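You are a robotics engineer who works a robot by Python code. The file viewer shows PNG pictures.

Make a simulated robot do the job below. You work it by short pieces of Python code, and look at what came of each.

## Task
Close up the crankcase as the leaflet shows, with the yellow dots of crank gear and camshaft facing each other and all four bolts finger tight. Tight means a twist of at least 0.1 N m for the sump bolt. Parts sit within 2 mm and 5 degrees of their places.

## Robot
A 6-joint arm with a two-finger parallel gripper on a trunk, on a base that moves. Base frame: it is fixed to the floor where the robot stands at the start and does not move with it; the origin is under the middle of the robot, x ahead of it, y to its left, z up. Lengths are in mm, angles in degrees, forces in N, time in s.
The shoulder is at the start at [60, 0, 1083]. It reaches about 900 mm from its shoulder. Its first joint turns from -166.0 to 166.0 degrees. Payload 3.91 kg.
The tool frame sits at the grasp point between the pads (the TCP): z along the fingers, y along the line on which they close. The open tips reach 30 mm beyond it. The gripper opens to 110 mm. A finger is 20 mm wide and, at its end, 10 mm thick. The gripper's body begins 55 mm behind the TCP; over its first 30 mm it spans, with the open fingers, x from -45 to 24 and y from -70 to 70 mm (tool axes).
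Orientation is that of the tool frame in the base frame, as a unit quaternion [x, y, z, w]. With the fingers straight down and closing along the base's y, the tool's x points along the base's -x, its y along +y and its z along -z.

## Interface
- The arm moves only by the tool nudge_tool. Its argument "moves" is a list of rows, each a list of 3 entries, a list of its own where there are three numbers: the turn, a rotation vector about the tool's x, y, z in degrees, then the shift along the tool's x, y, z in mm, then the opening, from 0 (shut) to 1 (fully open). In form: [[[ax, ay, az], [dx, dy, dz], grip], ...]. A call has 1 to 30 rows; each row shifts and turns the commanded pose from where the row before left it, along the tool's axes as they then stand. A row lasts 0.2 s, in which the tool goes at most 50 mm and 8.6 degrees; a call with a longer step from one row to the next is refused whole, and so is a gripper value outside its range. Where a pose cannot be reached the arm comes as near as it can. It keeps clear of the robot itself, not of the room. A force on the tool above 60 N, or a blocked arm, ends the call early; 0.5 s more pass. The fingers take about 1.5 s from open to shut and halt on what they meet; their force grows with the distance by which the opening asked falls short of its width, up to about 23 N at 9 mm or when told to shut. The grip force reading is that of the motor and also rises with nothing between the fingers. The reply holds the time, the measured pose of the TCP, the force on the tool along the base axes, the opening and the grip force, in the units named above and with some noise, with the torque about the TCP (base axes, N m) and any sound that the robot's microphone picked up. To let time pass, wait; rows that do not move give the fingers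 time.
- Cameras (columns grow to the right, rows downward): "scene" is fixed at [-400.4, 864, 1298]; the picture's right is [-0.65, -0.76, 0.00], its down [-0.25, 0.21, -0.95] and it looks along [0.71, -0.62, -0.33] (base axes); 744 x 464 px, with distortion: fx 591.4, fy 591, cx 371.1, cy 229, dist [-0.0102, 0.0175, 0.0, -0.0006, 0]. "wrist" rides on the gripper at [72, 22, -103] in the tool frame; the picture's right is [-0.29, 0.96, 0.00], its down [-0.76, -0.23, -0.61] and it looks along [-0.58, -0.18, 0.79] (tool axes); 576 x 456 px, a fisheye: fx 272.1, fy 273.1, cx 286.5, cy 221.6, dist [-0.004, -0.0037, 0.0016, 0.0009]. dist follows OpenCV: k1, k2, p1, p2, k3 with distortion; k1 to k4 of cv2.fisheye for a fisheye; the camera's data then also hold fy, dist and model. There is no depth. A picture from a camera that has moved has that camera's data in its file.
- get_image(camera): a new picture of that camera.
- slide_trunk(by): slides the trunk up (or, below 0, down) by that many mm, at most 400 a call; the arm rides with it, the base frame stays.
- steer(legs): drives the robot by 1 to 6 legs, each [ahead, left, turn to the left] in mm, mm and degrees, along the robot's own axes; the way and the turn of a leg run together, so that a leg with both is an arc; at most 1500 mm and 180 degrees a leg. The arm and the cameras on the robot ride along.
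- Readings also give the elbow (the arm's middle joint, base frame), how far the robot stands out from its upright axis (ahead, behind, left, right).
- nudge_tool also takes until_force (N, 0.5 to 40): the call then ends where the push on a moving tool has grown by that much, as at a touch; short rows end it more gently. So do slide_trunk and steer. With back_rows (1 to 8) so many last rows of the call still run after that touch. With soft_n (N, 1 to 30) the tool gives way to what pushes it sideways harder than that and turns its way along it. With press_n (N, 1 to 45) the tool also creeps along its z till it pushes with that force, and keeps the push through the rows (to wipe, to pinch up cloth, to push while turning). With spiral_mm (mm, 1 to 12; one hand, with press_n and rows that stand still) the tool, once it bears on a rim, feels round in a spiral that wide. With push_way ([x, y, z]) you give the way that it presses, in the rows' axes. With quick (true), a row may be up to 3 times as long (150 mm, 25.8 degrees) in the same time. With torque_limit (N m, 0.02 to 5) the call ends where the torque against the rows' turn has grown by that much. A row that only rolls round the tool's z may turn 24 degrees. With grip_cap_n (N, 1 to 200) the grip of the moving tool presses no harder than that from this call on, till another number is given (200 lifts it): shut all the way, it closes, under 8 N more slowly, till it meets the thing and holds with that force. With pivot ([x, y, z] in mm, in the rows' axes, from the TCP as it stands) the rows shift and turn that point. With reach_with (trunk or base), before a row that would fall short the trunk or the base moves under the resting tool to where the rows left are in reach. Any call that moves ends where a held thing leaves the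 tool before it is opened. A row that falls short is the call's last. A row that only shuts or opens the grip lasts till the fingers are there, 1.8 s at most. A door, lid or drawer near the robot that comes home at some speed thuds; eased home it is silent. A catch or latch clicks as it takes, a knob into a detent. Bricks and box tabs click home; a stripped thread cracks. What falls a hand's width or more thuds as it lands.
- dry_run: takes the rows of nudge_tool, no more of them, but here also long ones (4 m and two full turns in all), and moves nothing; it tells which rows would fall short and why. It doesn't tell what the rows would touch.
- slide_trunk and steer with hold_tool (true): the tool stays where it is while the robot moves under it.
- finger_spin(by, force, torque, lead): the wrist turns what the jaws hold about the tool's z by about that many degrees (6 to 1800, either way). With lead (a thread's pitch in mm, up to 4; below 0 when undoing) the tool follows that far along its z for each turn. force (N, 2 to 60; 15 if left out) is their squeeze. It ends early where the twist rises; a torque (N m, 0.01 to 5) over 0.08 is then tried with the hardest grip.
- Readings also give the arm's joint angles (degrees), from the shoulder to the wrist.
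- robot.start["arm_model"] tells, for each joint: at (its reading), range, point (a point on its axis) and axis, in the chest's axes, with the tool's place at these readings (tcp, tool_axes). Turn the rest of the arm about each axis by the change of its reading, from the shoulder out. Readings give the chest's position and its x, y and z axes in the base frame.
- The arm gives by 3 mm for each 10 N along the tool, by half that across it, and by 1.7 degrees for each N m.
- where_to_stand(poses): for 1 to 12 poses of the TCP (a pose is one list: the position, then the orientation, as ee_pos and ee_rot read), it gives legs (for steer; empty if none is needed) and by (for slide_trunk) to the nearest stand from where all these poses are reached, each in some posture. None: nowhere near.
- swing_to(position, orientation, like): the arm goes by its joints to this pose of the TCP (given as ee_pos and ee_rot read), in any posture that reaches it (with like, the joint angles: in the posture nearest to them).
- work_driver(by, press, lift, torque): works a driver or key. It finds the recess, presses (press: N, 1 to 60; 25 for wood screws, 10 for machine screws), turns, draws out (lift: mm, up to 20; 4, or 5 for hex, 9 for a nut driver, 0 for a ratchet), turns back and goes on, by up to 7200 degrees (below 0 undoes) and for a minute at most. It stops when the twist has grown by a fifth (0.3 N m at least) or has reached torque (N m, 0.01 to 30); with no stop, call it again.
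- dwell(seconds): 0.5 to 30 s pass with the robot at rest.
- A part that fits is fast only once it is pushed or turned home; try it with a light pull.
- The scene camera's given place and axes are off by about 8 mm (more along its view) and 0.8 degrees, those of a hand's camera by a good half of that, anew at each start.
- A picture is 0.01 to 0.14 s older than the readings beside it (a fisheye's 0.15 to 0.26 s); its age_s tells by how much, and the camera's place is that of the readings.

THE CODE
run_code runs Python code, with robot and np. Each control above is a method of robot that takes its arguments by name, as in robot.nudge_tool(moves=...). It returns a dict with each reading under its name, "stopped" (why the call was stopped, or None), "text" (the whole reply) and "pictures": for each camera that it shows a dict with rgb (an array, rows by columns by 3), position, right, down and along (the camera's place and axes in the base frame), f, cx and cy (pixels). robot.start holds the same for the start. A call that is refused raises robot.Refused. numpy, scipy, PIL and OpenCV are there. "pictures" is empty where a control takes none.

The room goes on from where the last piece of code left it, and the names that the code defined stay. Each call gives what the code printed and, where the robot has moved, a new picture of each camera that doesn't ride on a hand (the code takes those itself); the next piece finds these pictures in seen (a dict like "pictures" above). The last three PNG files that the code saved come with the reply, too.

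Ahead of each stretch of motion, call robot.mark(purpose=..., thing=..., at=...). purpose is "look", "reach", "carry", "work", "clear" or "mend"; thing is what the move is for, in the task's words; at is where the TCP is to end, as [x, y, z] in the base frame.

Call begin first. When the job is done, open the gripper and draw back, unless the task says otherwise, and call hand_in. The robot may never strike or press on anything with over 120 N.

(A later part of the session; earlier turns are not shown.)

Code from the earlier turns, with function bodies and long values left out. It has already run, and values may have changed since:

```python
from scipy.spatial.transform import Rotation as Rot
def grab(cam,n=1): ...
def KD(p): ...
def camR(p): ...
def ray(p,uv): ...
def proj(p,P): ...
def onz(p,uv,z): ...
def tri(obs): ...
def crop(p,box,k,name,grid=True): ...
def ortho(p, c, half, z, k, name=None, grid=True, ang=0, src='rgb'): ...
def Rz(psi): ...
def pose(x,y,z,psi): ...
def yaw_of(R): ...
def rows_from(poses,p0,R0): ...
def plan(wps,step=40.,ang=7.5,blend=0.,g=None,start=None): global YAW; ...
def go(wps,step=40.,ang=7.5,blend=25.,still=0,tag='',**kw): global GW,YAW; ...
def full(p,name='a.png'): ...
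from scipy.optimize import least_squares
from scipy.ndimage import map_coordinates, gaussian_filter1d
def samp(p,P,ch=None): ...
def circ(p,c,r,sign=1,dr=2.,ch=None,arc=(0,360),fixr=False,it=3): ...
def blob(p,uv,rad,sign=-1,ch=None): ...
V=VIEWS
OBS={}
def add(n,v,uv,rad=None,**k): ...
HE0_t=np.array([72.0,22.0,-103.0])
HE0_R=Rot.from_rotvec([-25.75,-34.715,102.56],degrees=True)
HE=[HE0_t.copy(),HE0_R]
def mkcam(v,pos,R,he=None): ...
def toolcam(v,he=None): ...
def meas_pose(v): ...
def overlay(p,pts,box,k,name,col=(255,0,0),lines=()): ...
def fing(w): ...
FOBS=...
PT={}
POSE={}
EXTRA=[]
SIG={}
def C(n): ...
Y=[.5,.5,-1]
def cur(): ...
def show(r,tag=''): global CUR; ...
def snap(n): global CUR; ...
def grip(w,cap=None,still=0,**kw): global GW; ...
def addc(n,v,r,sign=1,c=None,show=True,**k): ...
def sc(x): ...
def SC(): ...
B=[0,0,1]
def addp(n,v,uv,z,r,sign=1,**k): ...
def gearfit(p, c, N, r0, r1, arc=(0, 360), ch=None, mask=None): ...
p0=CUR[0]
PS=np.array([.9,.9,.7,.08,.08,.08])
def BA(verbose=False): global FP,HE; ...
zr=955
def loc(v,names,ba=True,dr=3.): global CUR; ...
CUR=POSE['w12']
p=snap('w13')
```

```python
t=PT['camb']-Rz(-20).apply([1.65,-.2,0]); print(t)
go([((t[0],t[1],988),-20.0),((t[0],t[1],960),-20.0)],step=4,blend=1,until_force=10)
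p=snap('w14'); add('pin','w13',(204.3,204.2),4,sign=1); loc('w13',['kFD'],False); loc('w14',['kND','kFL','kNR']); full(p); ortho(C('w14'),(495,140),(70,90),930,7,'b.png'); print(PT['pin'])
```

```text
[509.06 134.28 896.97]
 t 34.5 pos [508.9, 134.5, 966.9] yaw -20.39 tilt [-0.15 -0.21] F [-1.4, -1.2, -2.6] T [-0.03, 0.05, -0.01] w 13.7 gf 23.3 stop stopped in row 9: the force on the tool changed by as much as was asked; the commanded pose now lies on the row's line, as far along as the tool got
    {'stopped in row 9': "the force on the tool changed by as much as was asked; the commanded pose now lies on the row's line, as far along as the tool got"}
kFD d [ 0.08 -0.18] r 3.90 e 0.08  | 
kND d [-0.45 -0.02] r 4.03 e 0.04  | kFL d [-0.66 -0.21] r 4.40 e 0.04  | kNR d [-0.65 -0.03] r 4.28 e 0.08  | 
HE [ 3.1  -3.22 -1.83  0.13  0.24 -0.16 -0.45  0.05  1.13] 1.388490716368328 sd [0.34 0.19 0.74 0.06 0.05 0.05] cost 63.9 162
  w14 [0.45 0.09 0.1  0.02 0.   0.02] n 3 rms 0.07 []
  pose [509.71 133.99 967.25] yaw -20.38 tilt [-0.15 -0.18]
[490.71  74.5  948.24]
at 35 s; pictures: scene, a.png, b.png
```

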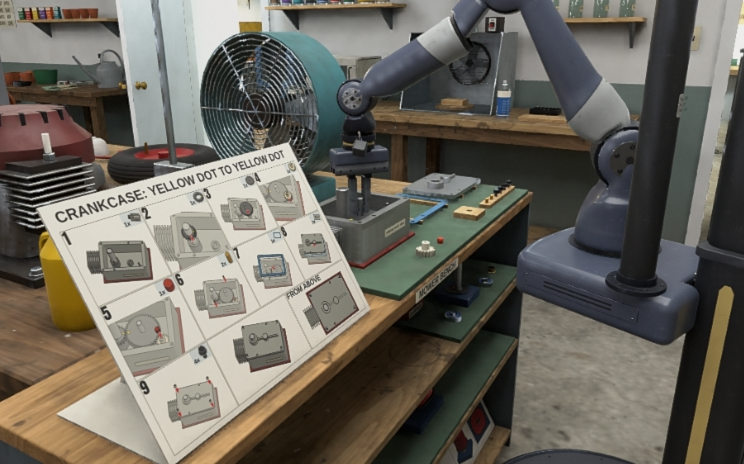

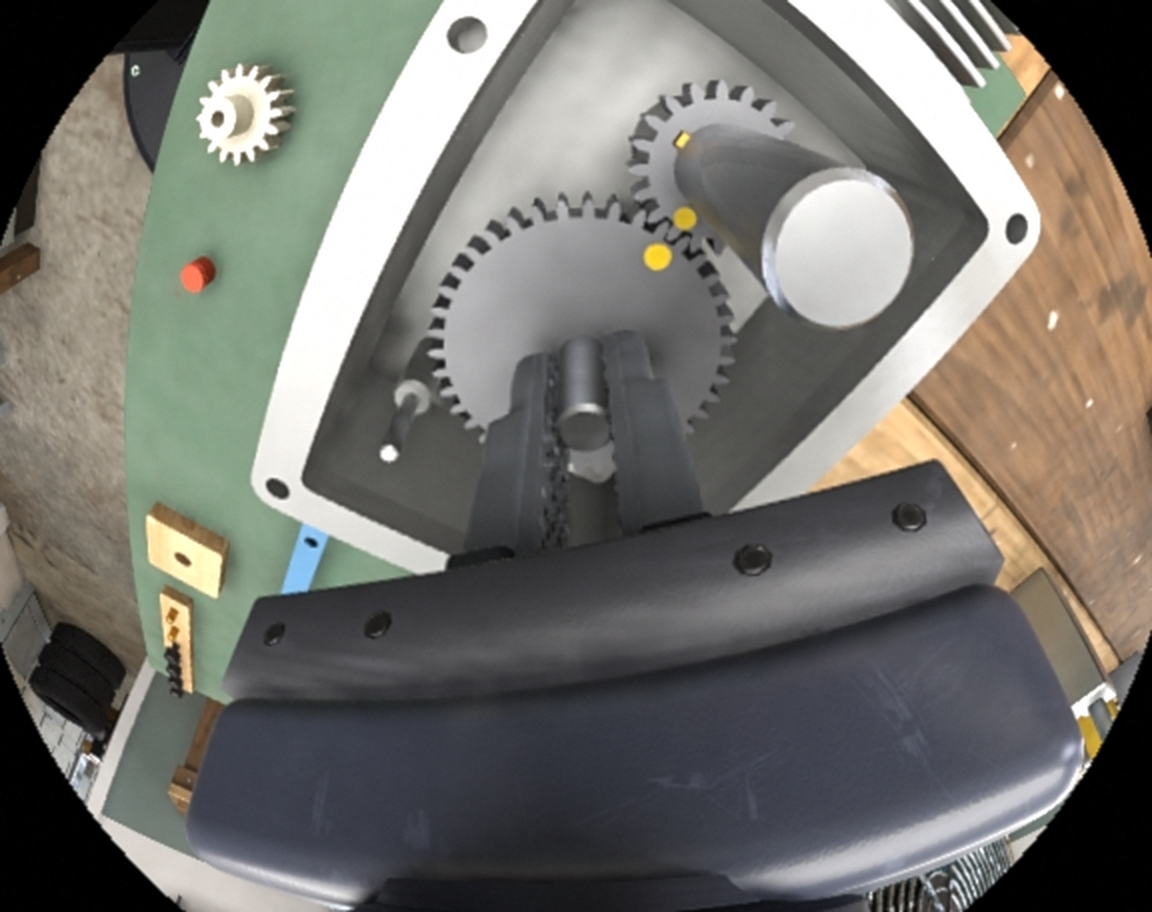

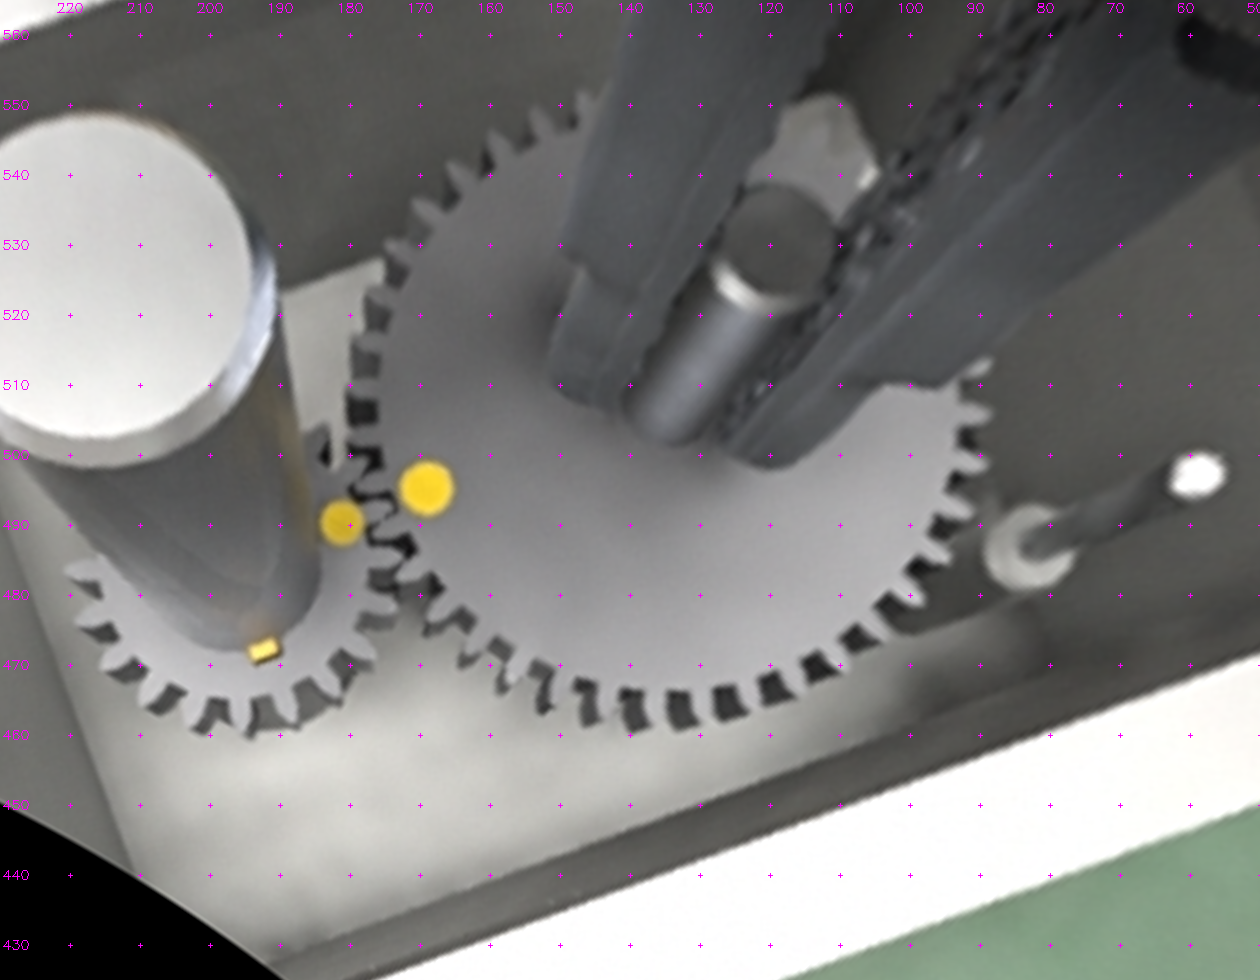

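```python
addc('pin','w14',2.5,-1,dr=1.5); addc('gov','w14',3,1,dr=1.5); addc('gov','w13',3,1,dr=1.5); SIG['pin']=.35
for v in ('w13','w14'): addc('red',v,6.6,-1,ch=[1,0,0],dr=1.2)
BA(); print(PT['pin'],PT['gov'],PT['red'])
def caseframe():
    c=(PT['kNR']+PT['kFL'])/2; u=PT['kFR']-PT['kFL']; u[2]=0; u/=np.linalg.norm(u); return c,u,np.array([-u[1],u[0],0])
cc,U,Vv=caseframe(); print(cc,np.degrees(np.arctan2(Vv[1],Vv[0])))
for k in ('pin','camb','kND','kFD','kNR','kFR'): print(k,(PT[k]-cc)@U,(PT[k]-cc)@Vv)
def edge(p,a,b,ch=None):
    t=np.linspace(0,1,201); I=samp(p,np.outer(1-t,a)+np.outer(t,b),ch); G=np.abs(gaussian_filter1d(I,3,order=1)); return t[G.argmax()]
for v in ('w14','w13','w12'):
    print(v,'wall v',-50-12*edge(C(v),cc+67*U-50*Vv,cc+67*U-62*Vv),'outer',-66-12*edge(C(v),cc+67*U-66*Vv,cc+67*U-78*Vv),'wall u',80+12*edge(C(v),cc+80*U-37*Vv,cc+92*U-37*Vv))
    print(gearfit(C(v),(PT['gov'][0],PT['gov'][1],883),16,16.5,19), circ(C(v),PT['gov'],8,-1,arc=(-60,120)))
print(gearfit(C('w14'),(507.9,134.3,930),40,43,45.5,arc=(130,275)))
print(tri([(C('w14'),proj(C('w14'),(486.8,82.7,930))[0]),(C('w8'),(361,8.5))]))
ortho(C('w14'),(378,50),(40,65),883,10,'a.png'); ortho(C('w14'),(490,70),50,956.8,9,'b.png')
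```

```text
pin w14 [490.42  74.29 948.24] d [-0.29 -0.21] r 2.83 e 0.19
gov w14 [366.    83.69 896.9 ] d [-0.08  0.18] r 2.92 e 0.05
gov w13 [366.11  83.65 896.9 ] d [0.03 0.13] r 2.78 e 0.05
red w13 [392.14  13.38 882.55] d [-0.12  0.13] r 6.79 e 0.14
red w14 [392.01  13.28 882.55] d [-0.24  0.02] r 6.41 e 0.08
HE [ 3.08 -3.21 -1.81  0.13  0.24 -0.17 -0.46  0.05  1.13] 1.3730703145217489 sd [0.34 0.19 0.74 0.05 0.05 0.05] cost 66.9 172
  w14 [ 0.49  0.11  0.1   0.02 -0.    0.04] n 6 rms 0.14 []
  pose [509.75 134.01 967.25] yaw -20.36 tilt [-0.15 -0.18]
[490.63  74.45 948.27] [366.05  83.55 896.8 ] [392.17  13.24 882.45]
[501.61 149.92 956.43] 20.246918556973082
pin 67.01545609841986 -36.41796716029369
camb 16.34243869402722 0.12294398425220246
kND -44.814088228537386 -67.13210433648649
kFD 29.950510206016503 67.030571040287
kNR 95.21342173961847 -65.04251759102242
kFR 94.95842877980803 65.04251759102242
w14 wall v -58.879999999999995 outer -75.12 wall u 89.0
(array([365.75,  83.29, 883.  ]), np.float64(-2.172318334950334), np.float64(37.735179767066775)) (array([366.14,  83.93, 896.8 ]), np.float64(7.86580028786804), 0.07168518107330035)
w13 wall v -58.76 outer -75.42 wall u 88.82
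(array([365.94,  83.43, 883.  ]), np.float64(-2.1970853214552317), np.float64(32.30435959147565)) (array([366.42,  84.08, 896.8 ]), np.float64(7.969981028898541), 0.19947127210913873)
w12 wall v -58.82 outer -75.18 wall u 89.06
(array([365.85,  83.36, 883.  ]), np.float64(-2.0438814422783937), np.float64(33.747890854034715)) (array([366.19,  83.86, 896.8 ]), np.float64(7.962423263677405), 0.08504339959031437)
(array([508.32, 134.43, 930.  ]), np.float64(-2.798695913747514), np.float64(29.92588826117605))
(array([490.11,  74.75, 918.26]), [0.08, 0.08])
at 35 s; pictures: a.png, b.png
```

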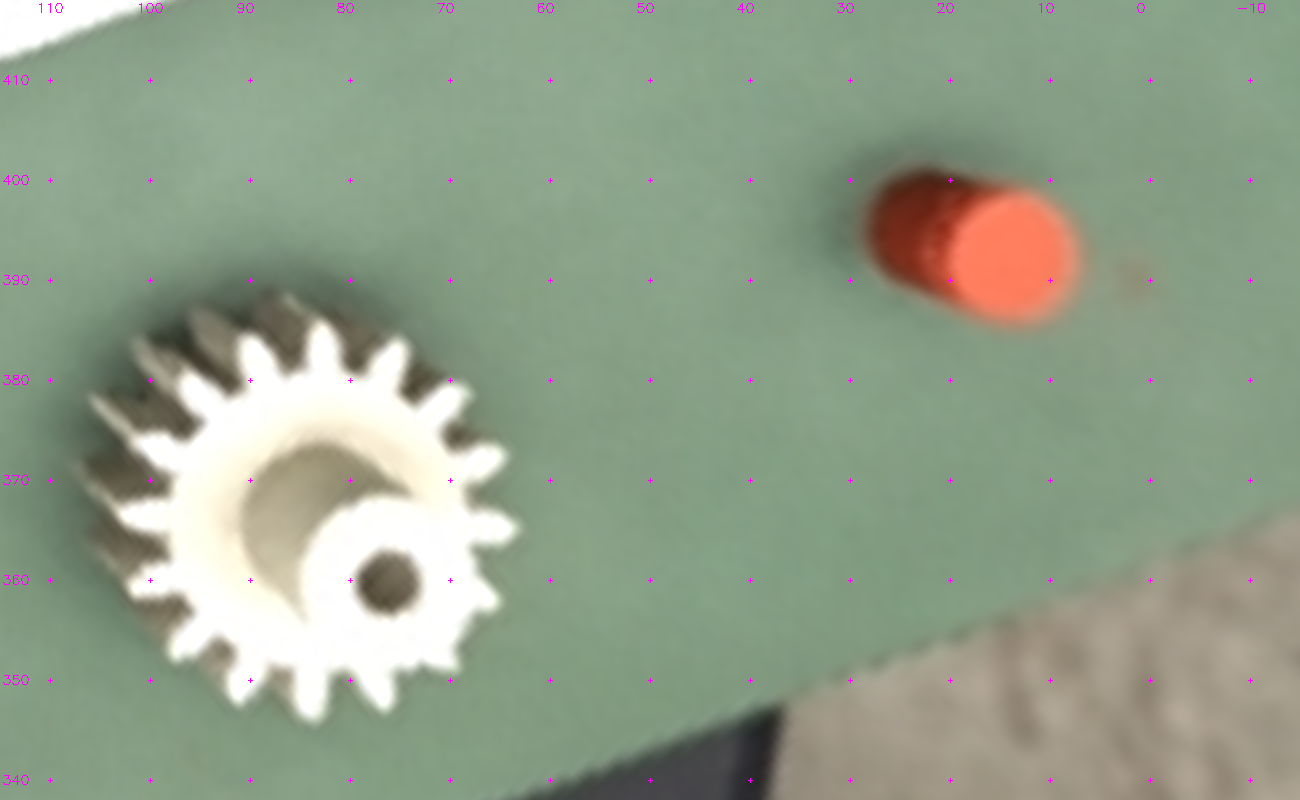

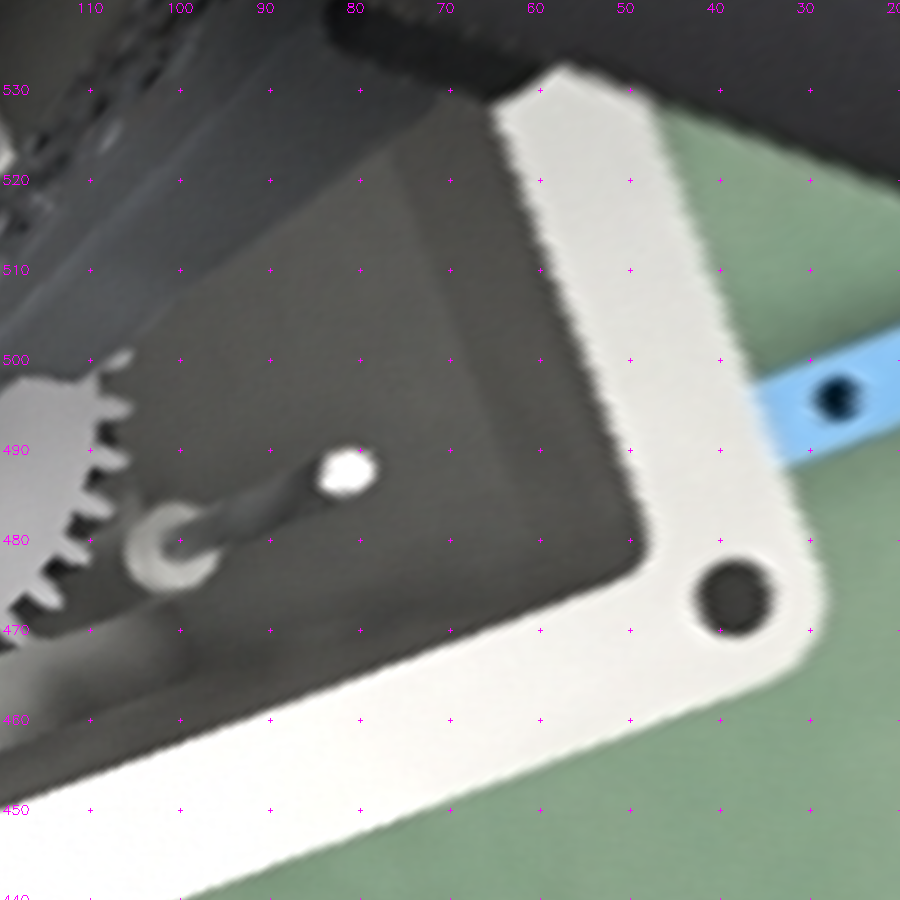

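```python
robot.mark(purpose='clear',thing='camshaft',at=[509.7,134,1020])
grip(28); CUR=POSE['w14']; p0=CUR[0]
robot.mark(purpose='reach',thing='white governor gear',at=[366,83.5,918])
go([(p0+[0,0,68],-20.3),((366,83.5,1020),-11.6),((366,83.5,940),-11.6)],blend=25)
p=snap('w15'); full(p)
addc('gov','w15',2.9,1,dr=2.5); addc('red','w15',6.6,-1,ch=[1,0,0],dr=2.5); BA(); print(PT['gov'])
```

```text
grip t 35.1 pos [510.3, 135.0, 968.7] yaw -20.51 tilt [0.15 0.21] F [0.3, -1.4, -0.1] T [0.01, -0.02, -0.01] w 27.4 gf 0.0 stop None
    {'mean force': [-0.38, 0.16, -0.78]}
 t 38.1 pos [366.0, 83.1, 939.1] yaw -11.59 tilt [0.25 0.2 ] F [0.5, -0.2, -0.2] T [-0.02, 0.0, -0.04] w 27.4 gf 0.0 stop None
gov w15 [366.99  83.78 896.8 ] d [0.93 0.23] r 3.10 e 0.10
red w15 [392.37  13.09 882.45] d [ 0.2  -0.15] r 5.92 e 0.32
HE [ 3.09 -3.21 -1.84  0.13  0.24 -0.16 -0.46  0.05  1.13] 1.395140955372528 sd [0.33 0.18 0.74 0.05 0.05 0.05] cost 69.3 176
  w15 [-0.5  -0.25 -0.31  0.    0.    0.02] n 2 rms 0.20 []
  pose [365.41  83.04 938.5 ] yaw -11.56 tilt [0.23 0.21]
[366.19  83.62 897.01]
at 38 s; pictures: scene, a.png
```

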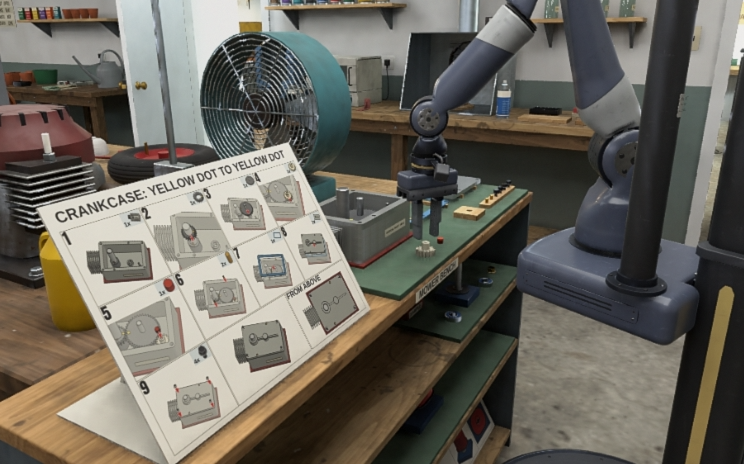

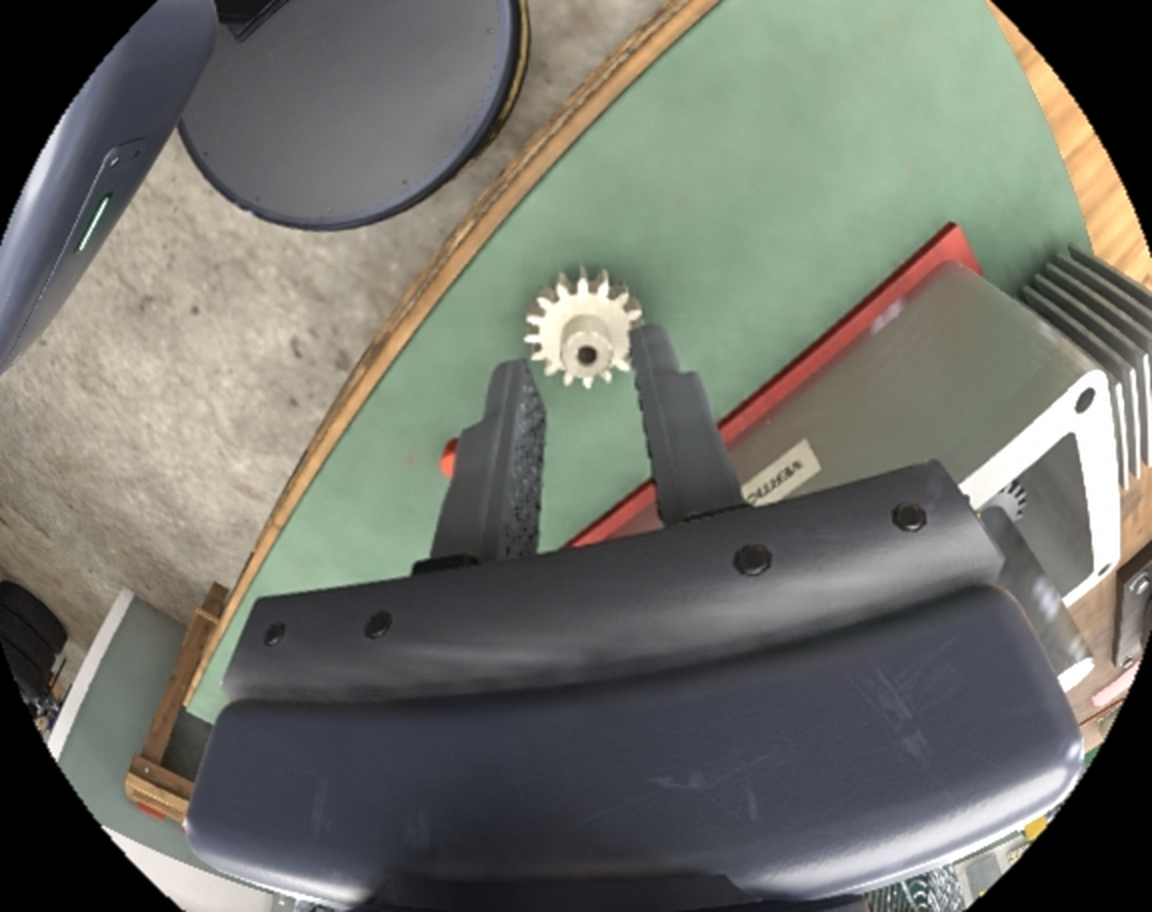

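```python
del OBS[('red','w15')]
CUR=POSE['w15']
go([((366.2,83.6,918.3),-11.6)],step=12)
grip(0)
p=snap('w16'); print(CUR[0])
tc=toolcam(V['w16']); zt=CUR[0][2]-896.9
print(circ(tc,(0,0,zt),3,1),gearfit(tc,(0,0,zt+14),16,16.5,19,arc=(-65,65)))
ortho(tc,(0,0),30,zt+14,14,'a.png')
```

```text
t 39.0 pos [366.3, 82.9, 919.1] yaw -11.59 tilt [-0.14 -0.22] F [0.7, -0.1, -0.5] T [0.05, -0.05, 0.0] w 27.4 gf 0.2 stop None
grip t 39.5 pos [366.7, 82.5, 919.6] yaw -11.59 tilt [-0.14 -0.22] F [-0.9, -0.1, 0.0] T [0.0, -0.04, 0.01] w 14.2 gf 23.0 stop None
    {'mean force': [0.05, -0.17, -0.18]}
[366.81  82.31 918.95]
(array([ 0.76,  0.28, 22.05]), np.float64(3.1306391605572403), 0.06414350054395368) (array([ 0.25, -0.  , 36.05]), np.float64(-8.409124724447617), np.float64(36.79531543221025))
at 40 s; pictures: scene, a.png
```

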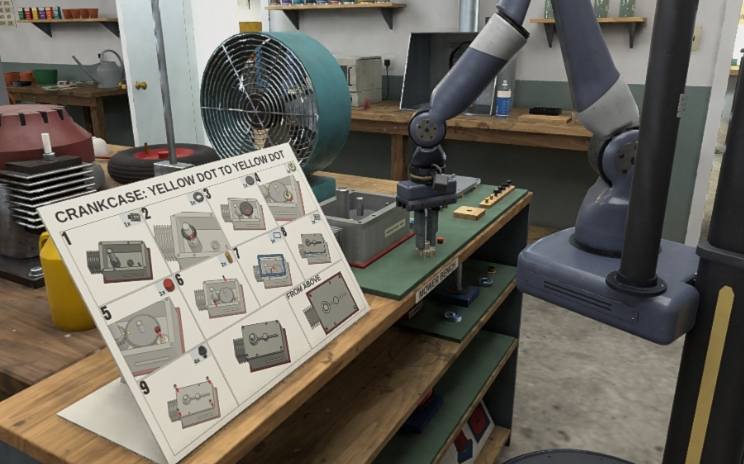

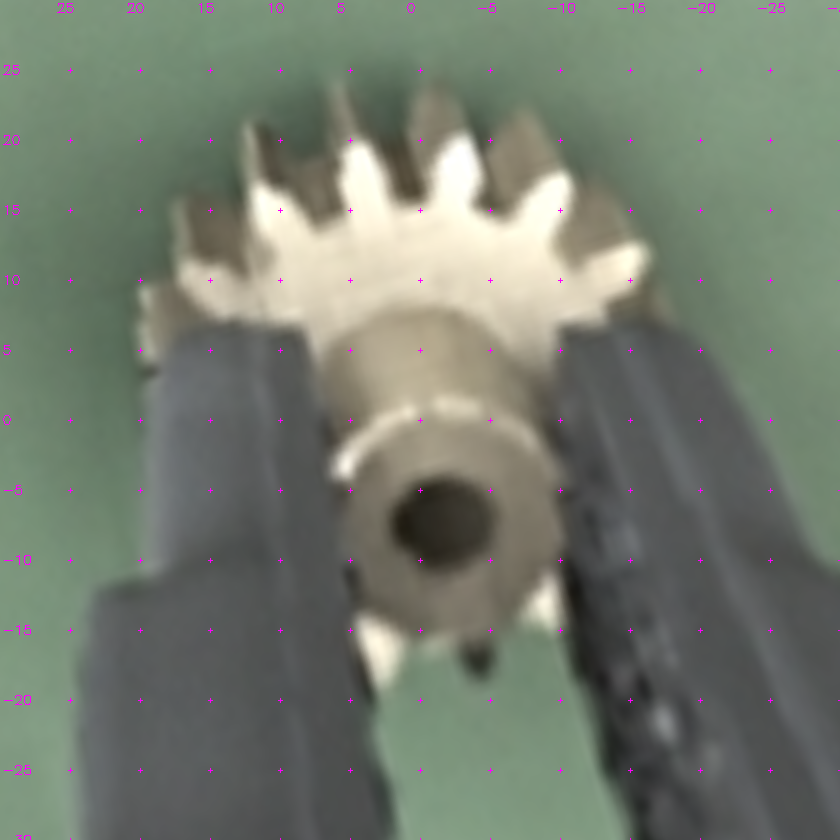

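```python
p0=CUR[0]; t=PT['pin']-Rz(22.3).apply([.5,.1,0])
robot.mark(purpose='carry',thing='white governor gear',at=[t[0],t[1],966])
go([(p0+[0,0,115],0),((t[0],t[1],1034),22.3),((t[0],t[1],1007),22.3)],blend=35,step=35)
p=snap('w17'); full(p); loc('w17',['kND','kFL','kNR','kFD'])
```

```text
t 41.7 pos [492.3, 74.5, 1007.2] yaw 22.37 tilt [0.18 0.27] F [-0.3, -0.5, -0.1] T [-0.01, 0.03, 0.01] w 14.2 gf 22.7 stop None
kND d [-0.67 -1.38] r 3.84 e 0.04  | kFL d [-1.18 -2.33] r 3.67 e 0.24 REJECT | kNR d [-1.29 -0.01] r 4.36 e 0.08  | kFD d [ 2.2  -0.14] r 4.70 e 0.29 REJECT | 
HE [ 3.04 -3.22 -1.78  0.13  0.24 -0.16 -0.46  0.05  1.13] 1.3467775254647834 sd [0.33 0.18 0.73 0.05 0.05 0.05] cost 72.8 178
  w17 [0.62 0.28 1.3  0.01 0.01 0.02] n 2 rms 0.09 []
  pose [ 492.02   73.94 1008.68] yaw 22.40 tilt [0.21 0.26]
at 42 s; pictures: scene, a.png
```

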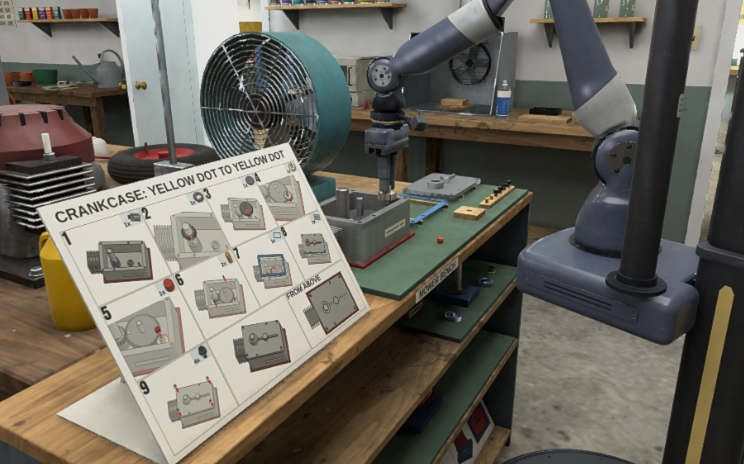

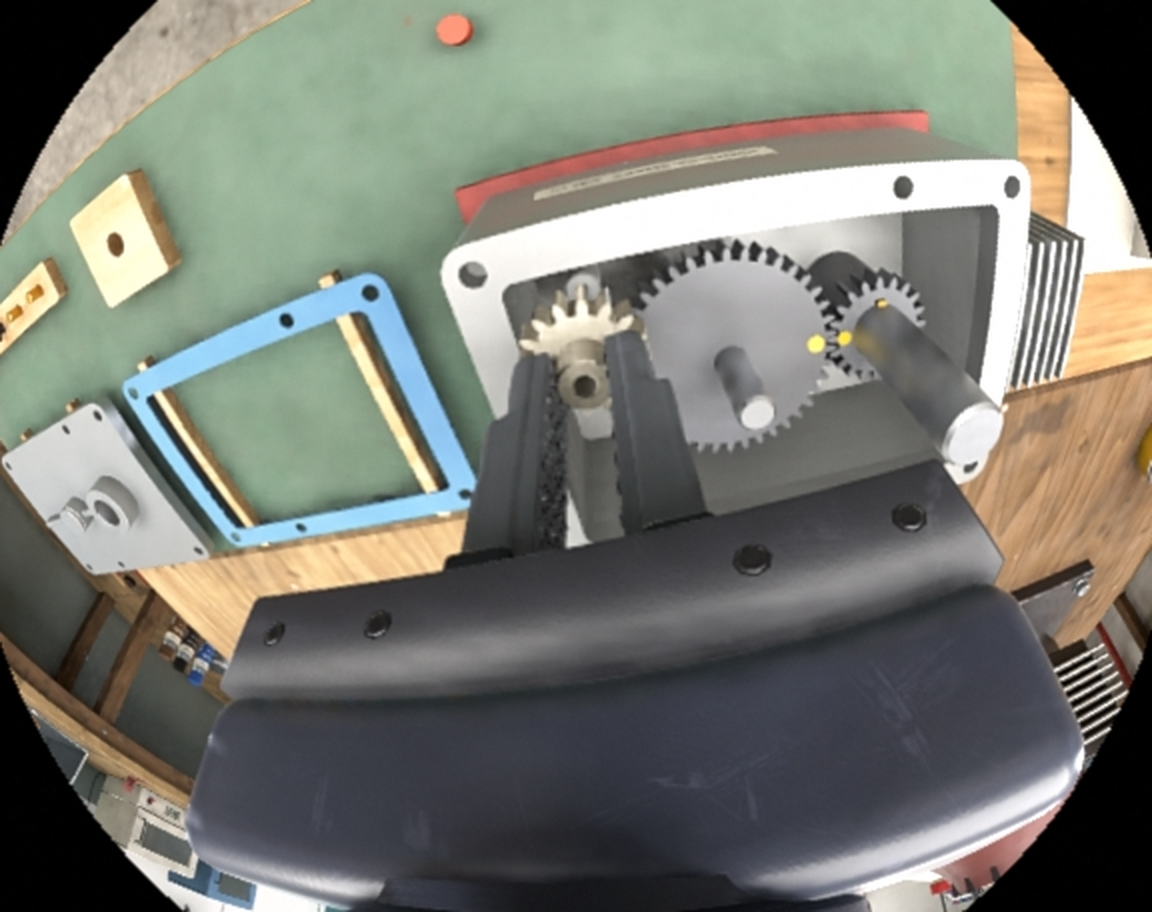

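```python
addc('red','w17',6.6,-1,ch=[1,0,0],dr=1.5)
addp('kNL','w17',(506,93),956.4,4.2);addp('kNL','w15',(542.5,199),956.4,4.2)
loc('w17',['gNL','gND','gNR','gFL','gFD','dot1'])
g=gearfit(C('w17'),(507.5,134.5,930),40,43,45.5,arc=(130,265));print(g)
pa=np.degrees(np.arctan2(*(PT['pin']-g[0])[1::-1])); dg=(g[1]+4.5-pa+4.5)%9-4.5; yw=pa+180-2.5*dg-188.4+22.5*6; print(pa,dg,yw)
t=PT['pin']-Rz(22.3).apply([.5,.1,0]); print(t)
print(gearfit(toolcam(V['w17']),(0,0,36),16,16.5,19,arc=(-65,65)))
```

```text
red w17 [392.35  13.62 882.35] d [0.11 0.34] r 6.45 e 0.10
kNL w17 [407.82 216.08 956.4 ] d [ 0.19 -0.36] r 4.19 e 0.07
kNL w15 [407.47 215.86 956.4 ] d [ 0.51 -0.29] r 4.23 e 0.07
gNL d [ 0.01 -0.45] r 4.18 e 0.08  | gND d [-0.03  0.12] r 3.96 e 0.08  | gNR d [ 0.19 -1.01] r 4.26 e 0.10  | gFL d [ 0.13 -1.1 ] r 3.61 e 0.28 REJECT | gFD d [ 0.26 -1.23] r 3.67 e 0.11  | dot1 d [ 0.13 -0.24] r 2.82 e 0.04  | 
HE [ 3.05 -3.26 -1.83  0.15  0.25 -0.16 -0.46  0.05  1.13] 1.3691281619735853 sd [0.32 0.18 0.73 0.05 0.05 0.05] cost 77.3 192
  w17 [0.65 0.31 1.22 0.04 0.02 0.06] n 9 rms 0.12 []
  pose [ 492.05   73.96 1008.6 ] yaw 22.44 tilt [0.19 0.29]
(array([507.84, 134.43, 930.  ]), np.float64(-2.8634458052579768), np.float64(32.755453834254396))
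-105.99722734544814 -0.36621845980984347 21.518318804076472
[491.14  74.56 948.12]
(array([ 0.2 , -0.05, 36.  ]), np.float64(-8.58389262436568), np.float64(36.58981638745229))
at 42 s; pictures: none, as the robot has not moved
```

```python
t=PT['pin']-Rz(21.4).apply([.3,0,0])
go([((t[0],t[1],1002),21.4),((t[0],t[1],962),21.4)],step=4,blend=1,until_force=5)
p=snap('w18'); full(p); loc('w18',['kND','kNL','kNR','gNL','gND','gNR','dot1'])
```

```text
t 43.2 pos [492.0, 74.9, 998.0] yaw 21.20 tilt [0. 0.] F [0.1, 0.2, -0.5] T [-0.02, -0.02, 0.01] w 14.1 gf 22.8 stop stopped in row 5: the force on the tool changed by as much as was asked; the commanded pose now lies on the row's line, as far along as the tool got
    {'stopped in row 5': "the force on the tool changed by as much as was asked; the commanded pose now lies on the row's line, as far along as the tool got"}
kND d [0.07 0.15] r 3.90 e 0.04  | kNL d [0.  0.7] r 4.25 e 0.08  | kNR d [ 0.11 -0.49] r 4.42 e 0.08  | gNL d [-0.09 -0.72] r 4.24 e 0.07  | gND d [-0.06 -0.53] r 4.08 e 0.08  | gNR d [ 0.14 -0.43] r 4.18 e 0.13  | dot1 d [ 0.25 -0.03] r 2.96 e 0.05  | 
HE [ 3.07 -3.23 -1.84  0.14  0.25 -0.16 -0.46  0.05  1.13] 1.3840869024667701 sd [0.32 0.17 0.72 0.05 0.04 0.05] cost 81.9 206
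  w18 [ 0.02  0.36 -0.49 -0.04 -0.04  0.02] n 7 rms 0.11 []
  pose [491.09  74.95 996.91] yaw 21.17 tilt [-0.04 -0.07]
at 43 s; pictures: scene, a.png
```

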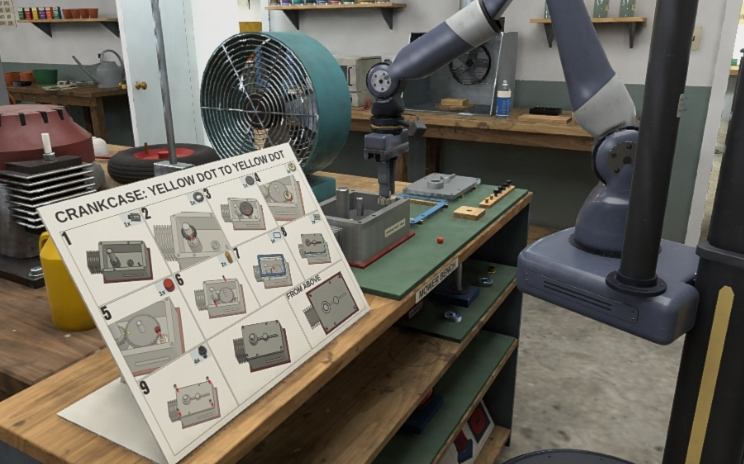

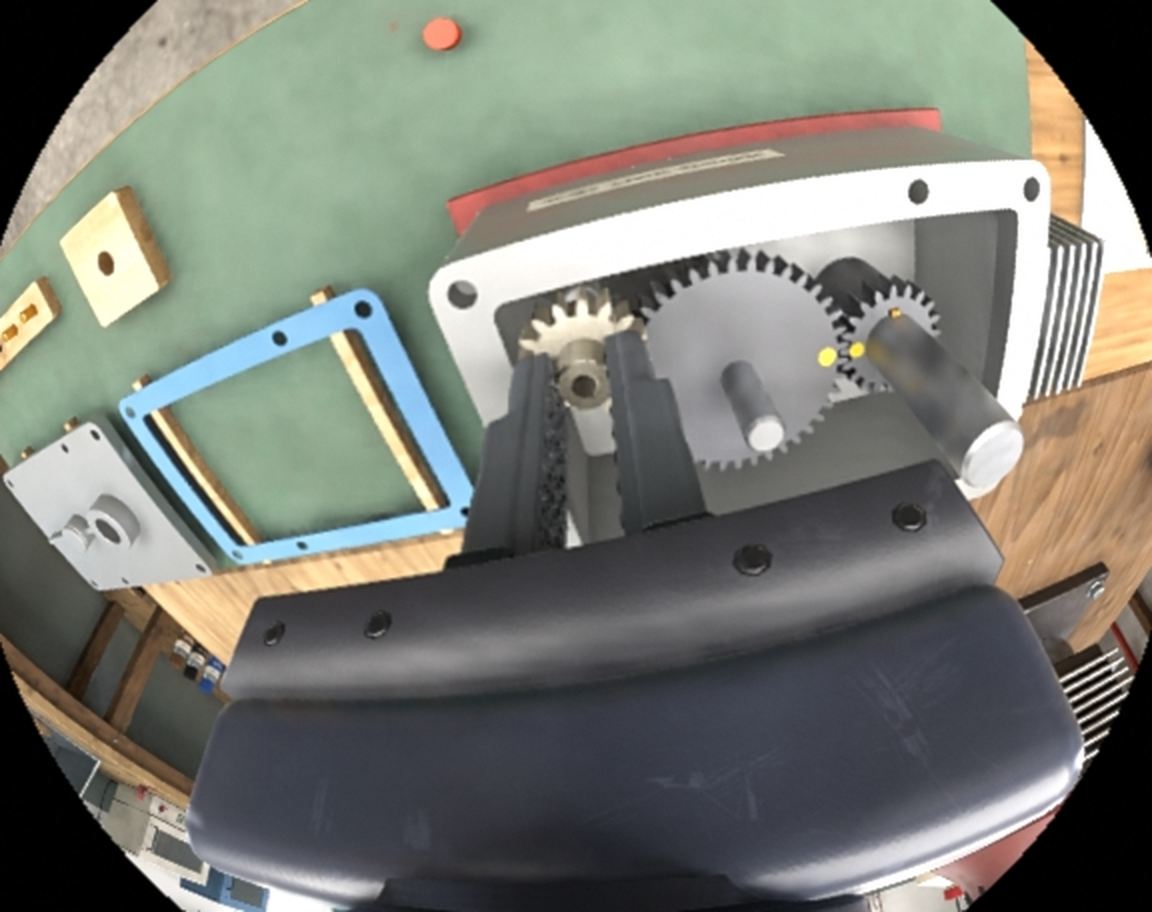

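```python
print(gearfit(toolcam(V['w18']),(0,0,36),16,16.5,19,arc=(-65,65)),circ(toolcam(V['w18']),(0,0,22),3,1))
robot.mark(purpose='work',thing='white governor gear',at=[490.7,74.5,966])
r=go([((490.7,74.5,996.7),21.4),((490.7,74.5,962),21.4)],step=3,blend=.1,until_force=5)
```

```text
(array([ 0.19,  0.1 , 36.  ]), np.float64(-8.928661938759882), np.float64(39.847920753555556)) (array([ 0.54, -0.38, 22.  ]), np.float64(3.3971866499036616), 0.06766317005137767)
 t 46.4 pos [491.1, 74.6, 967.9] yaw 21.20 tilt [-0.09 -0.13] F [1.4, -2.2, -0.3] T [-0.05, -0.09, -0.02] w 14.1 gf 22.8 stop stopped in row 13: the force on the tool changed by as much as was asked; the commanded pose now lies on the row's line, as far along as the tool got
    {'stopped in row 13': "the force on the tool changed by as much as was asked; the commanded pose now lies on the row's line, as far along as the tool got"}
at 46 s; pictures: scene
```

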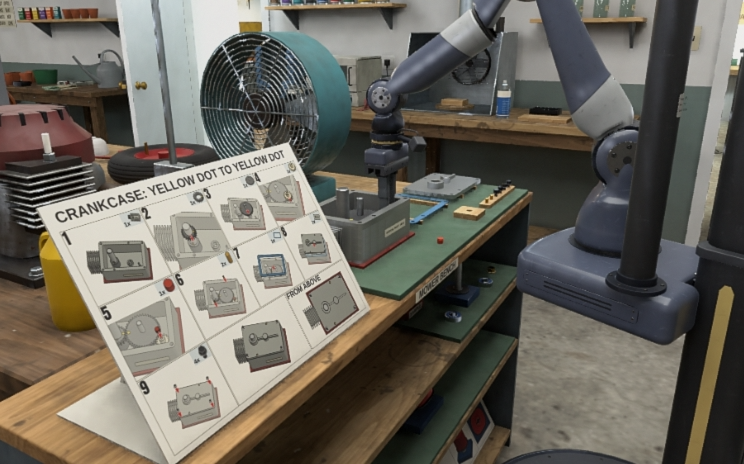

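```python
p=snap('w19'); loc('w19',['kND','kNL','kNR','gND','gNR','dot1']); crop(p,(220,110,400,260),7,'a.png'); ortho(C('w19'),(490,90),40,930,12,'b.png')
print(gearfit(toolcam(V['w19']),(0,0,36),16,16.5,19,arc=(-65,65)))
```

```text
kND d [0.14 1.31] r 3.99 e 0.04  | kNL d [-0.05  1.84] r 4.30 e 0.08  | kNR d [ 0.73 -0.14] r 4.43 e 0.04  | gND d [ 0.69 -0.54] r 3.96 e 0.08  | gNR d [ 0.9 -1.3] r 4.37 e 0.12  | dot1 d [0.64 1.17] r 2.93 e 0.04  | 
HE [ 3.07 -3.24 -1.84  0.14  0.25 -0.16 -0.46  0.05  1.13] 1.381355192190747 sd [0.31 0.17 0.72 0.05 0.04 0.05] cost 85.1 218
  w19 [-0.06 -0.17 -1.08 -0.01 -0.03 -0.01] n 6 rms 0.04 []
  pose [491.01  75.08 965.98] yaw 21.19 tilt [ 0.   -0.18]
(array([ 0.08, -2.44, 36.  ]), np.float64(-0.633235956367565), np.float64(6.424405480474497))
at 46 s; pictures: a.png, b.png
```

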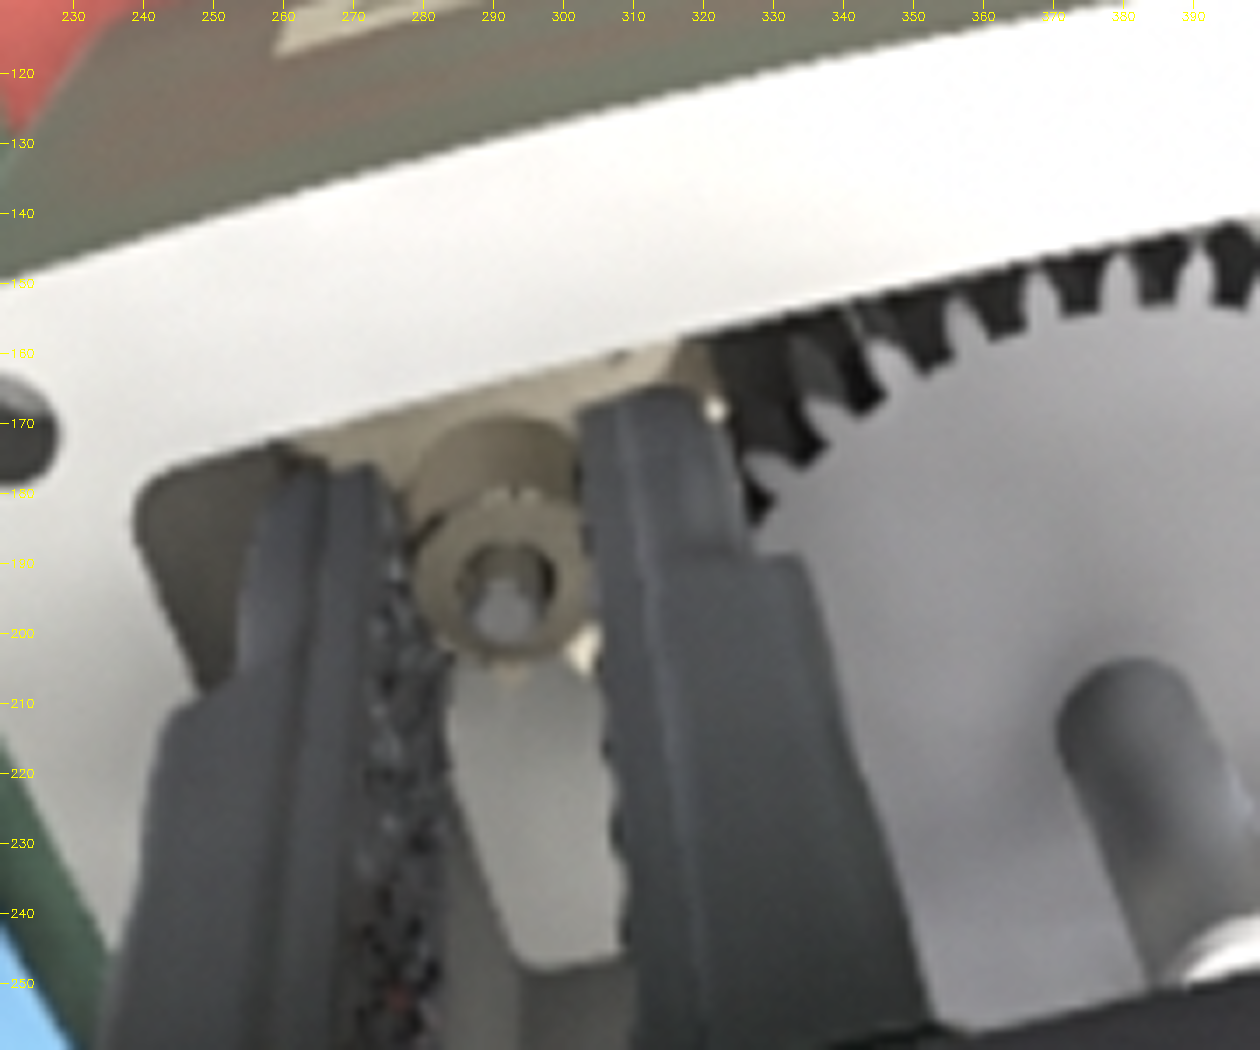

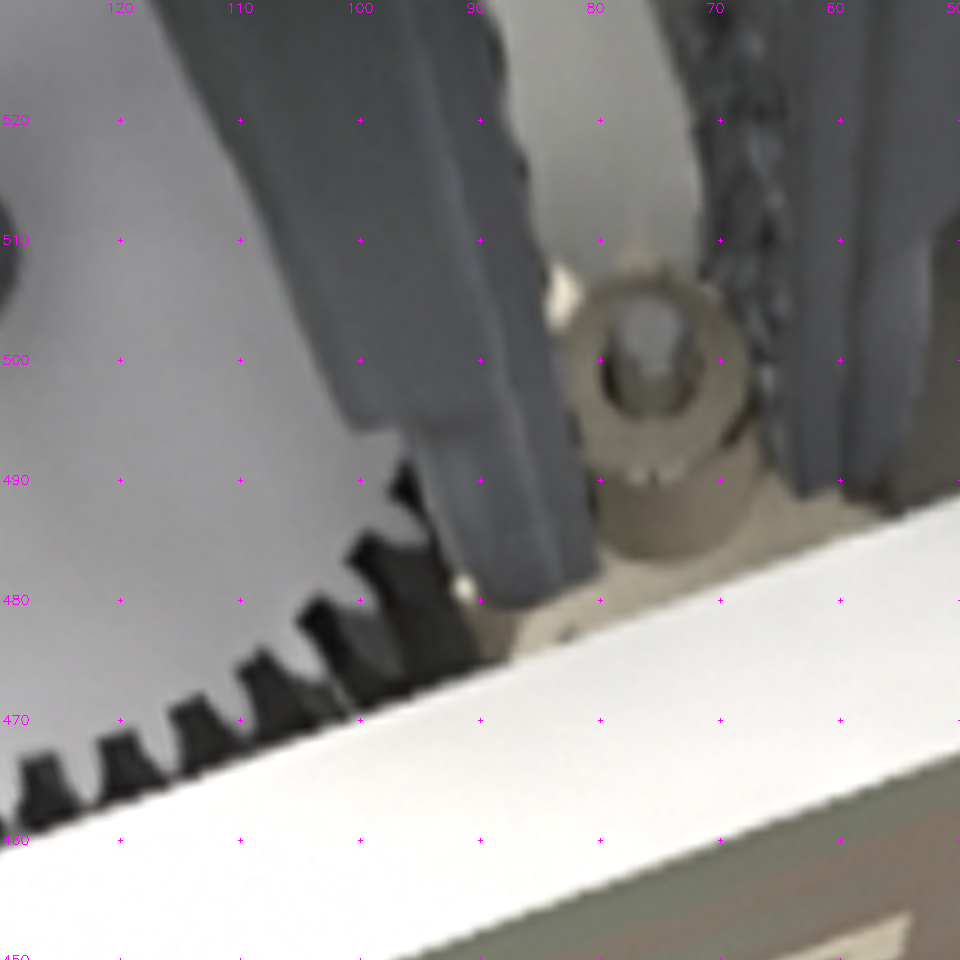

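```python
add('pin','w19',(291.6,196.7))
robot.mark(purpose='clear',thing='white governor gear',at=[491,75,1005])
grip(19.5); CUR=POSE['w19']; p0=CUR[0]
robot.mark(purpose='reach',thing='red cap',at=[392.2,13.5,904.5])
go([(p0+[0,0,48],21.2,19.5),((392.2,13.5,1000),21.2,26),((392.2,13.5,925),21.2,26)],blend=20)
p=snap('w20'); full(p); addc('red','w20',6.6,-1,ch=[1,0,0],dr=2.5); BA(); print(PT['red'],PT['pin'])
```

```text
grip t 47.0 pos [490.0, 76.4, 965.8] yaw 21.79 tilt [-0.36  0.05] F [0.4, -0.2, 0.8] T [0.0, -0.01, -0.01] w 19.4 gf 0.1 stop None
    {'mean force': [0.88, -0.64, 0.07]}
 t 48.8 pos [392.4, 14.6, 925.1] yaw 21.79 tilt [-0.27  0.18] F [1.2, -0.5, -0.3] T [-0.01, 0.0, -0.01] w 25.6 gf 0.0 stop None
red w20 [388.14  12.25 882.65] d [-4.13 -1.19] r 6.19 e 0.25
HE [ 3.   -3.27 -1.73  0.14  0.25 -0.17 -0.46  0.04  1.12] 1.30204979240112 sd [0.31 0.17 0.72 0.05 0.04 0.05] cost 99.0 222
  w20 [ 2.45  0.56  0.75  0.   -0.01  0.  ] n 1 rms 0.39 []
  pose [394.79  14.33 925.64] yaw 21.73 tilt [-0.24  0.14]
[391.78  12.97 881.53] [490.5   74.41 947.9 ]
at 49 s; pictures: scene, a.png
```

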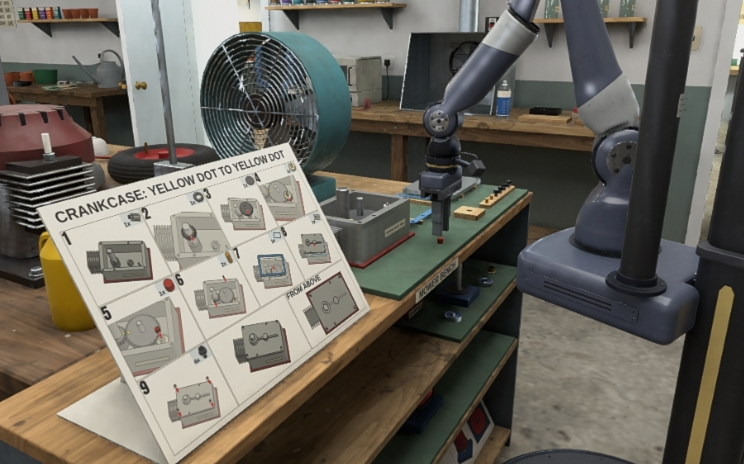

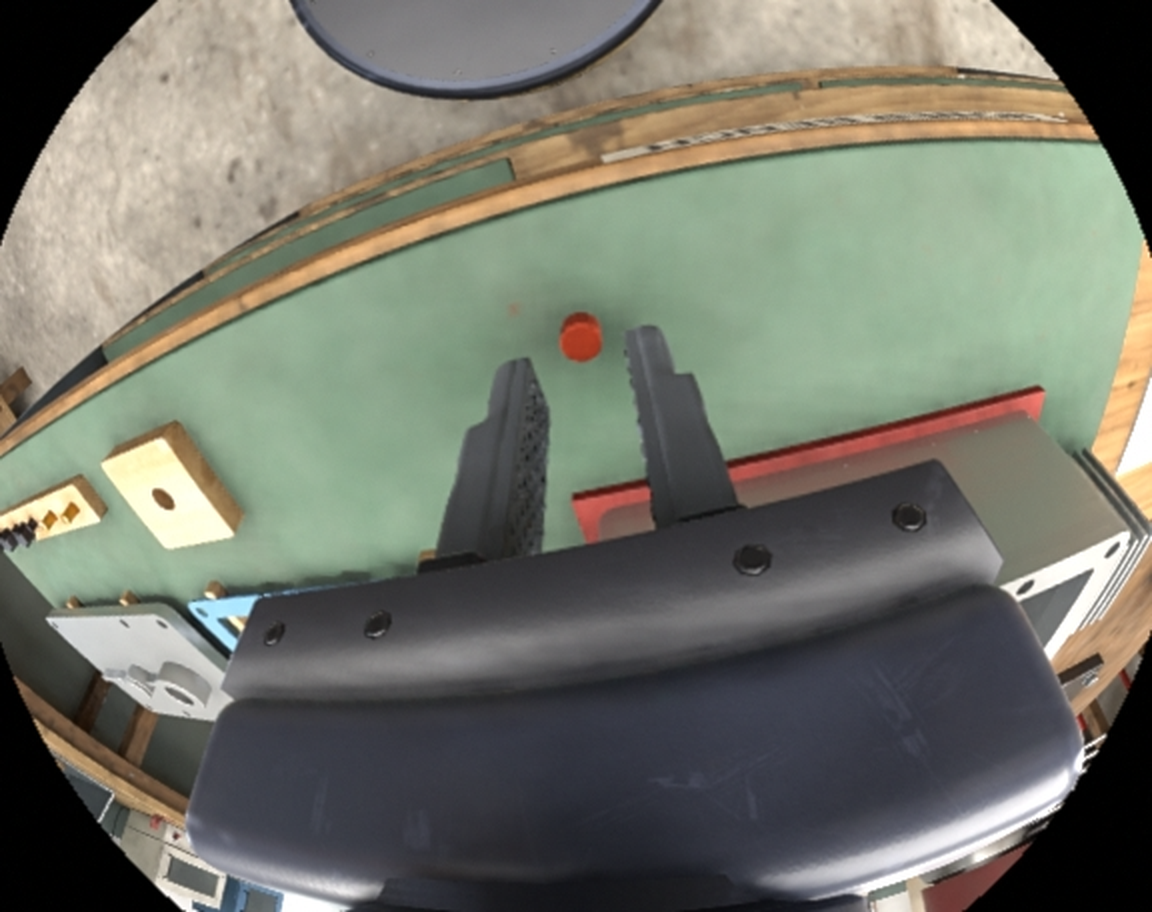

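```python
del OBS[('red','w20')]; POSE.pop('w20'); BA()
addc('red','w20',6.6,-1,ch=[1,-1,0],dr=2,arc=(-100,110)); BA(); CUR=POSE['w20']; t=PT['red']; print(t)
assert np.linalg.norm(CUR[0]-meas_pose(V['w20'])[0])<2
go([((t[0],t[1]+.3,904.5),21.2)],step=12)
grip(0)
p=snap('w21'); tc=toolcam(V['w21']); zt=CUR[0][2]-t[2]; print(CUR[0],circ(tc,(0,0,zt),6.6,-1,ch=[1,-1,0],arc=(90,300)))
ortho(tc,(0,0),22,zt,18,'a.png')
```

```text
HE [ 3.08 -3.23 -1.84  0.14  0.25 -0.16 -0.46  0.05  1.13] 1.3826008431651893 sd [0.31 0.17 0.72 0.05 0.04 0.05] cost 85.6 220
  w19 [-0.05 -0.18 -1.06 -0.01 -0.03 -0.01] n 7 rms 0.08 []
  pose [491.01  75.07 966.  ] yaw 21.19 tilt [ 0.   -0.17]
red w20 [388.83  12.44 882.64] d [-3.44 -1.  ] r 6.26 e 0.06
HE [ 3.01 -3.26 -1.75  0.14  0.25 -0.17 -0.46  0.04  1.12] 1.3157032089786425 sd [0.31 0.17 0.72 0.05 0.04 0.05] cost 94.9 222
  w20 [ 2.05  0.47  0.63  0.   -0.01  0.  ] n 1 rms 0.31 []
  pose [394.39  14.24 925.52] yaw 21.73 tilt [-0.25  0.14]
[391.87  13.05 881.72]
Traceback (most recent call last):
  File "code39", line 4, in <module>
    assert np.linalg.norm(CUR[0]-meas_pose(V['w20'])[0])<2
           ^^^^^^^^^^^^^^^^^^^^^^^^^^^^^^^^^^^^^^^^^^^^^^^
AssertionError
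at 49 s; pictures: none, as the robot has not moved
```

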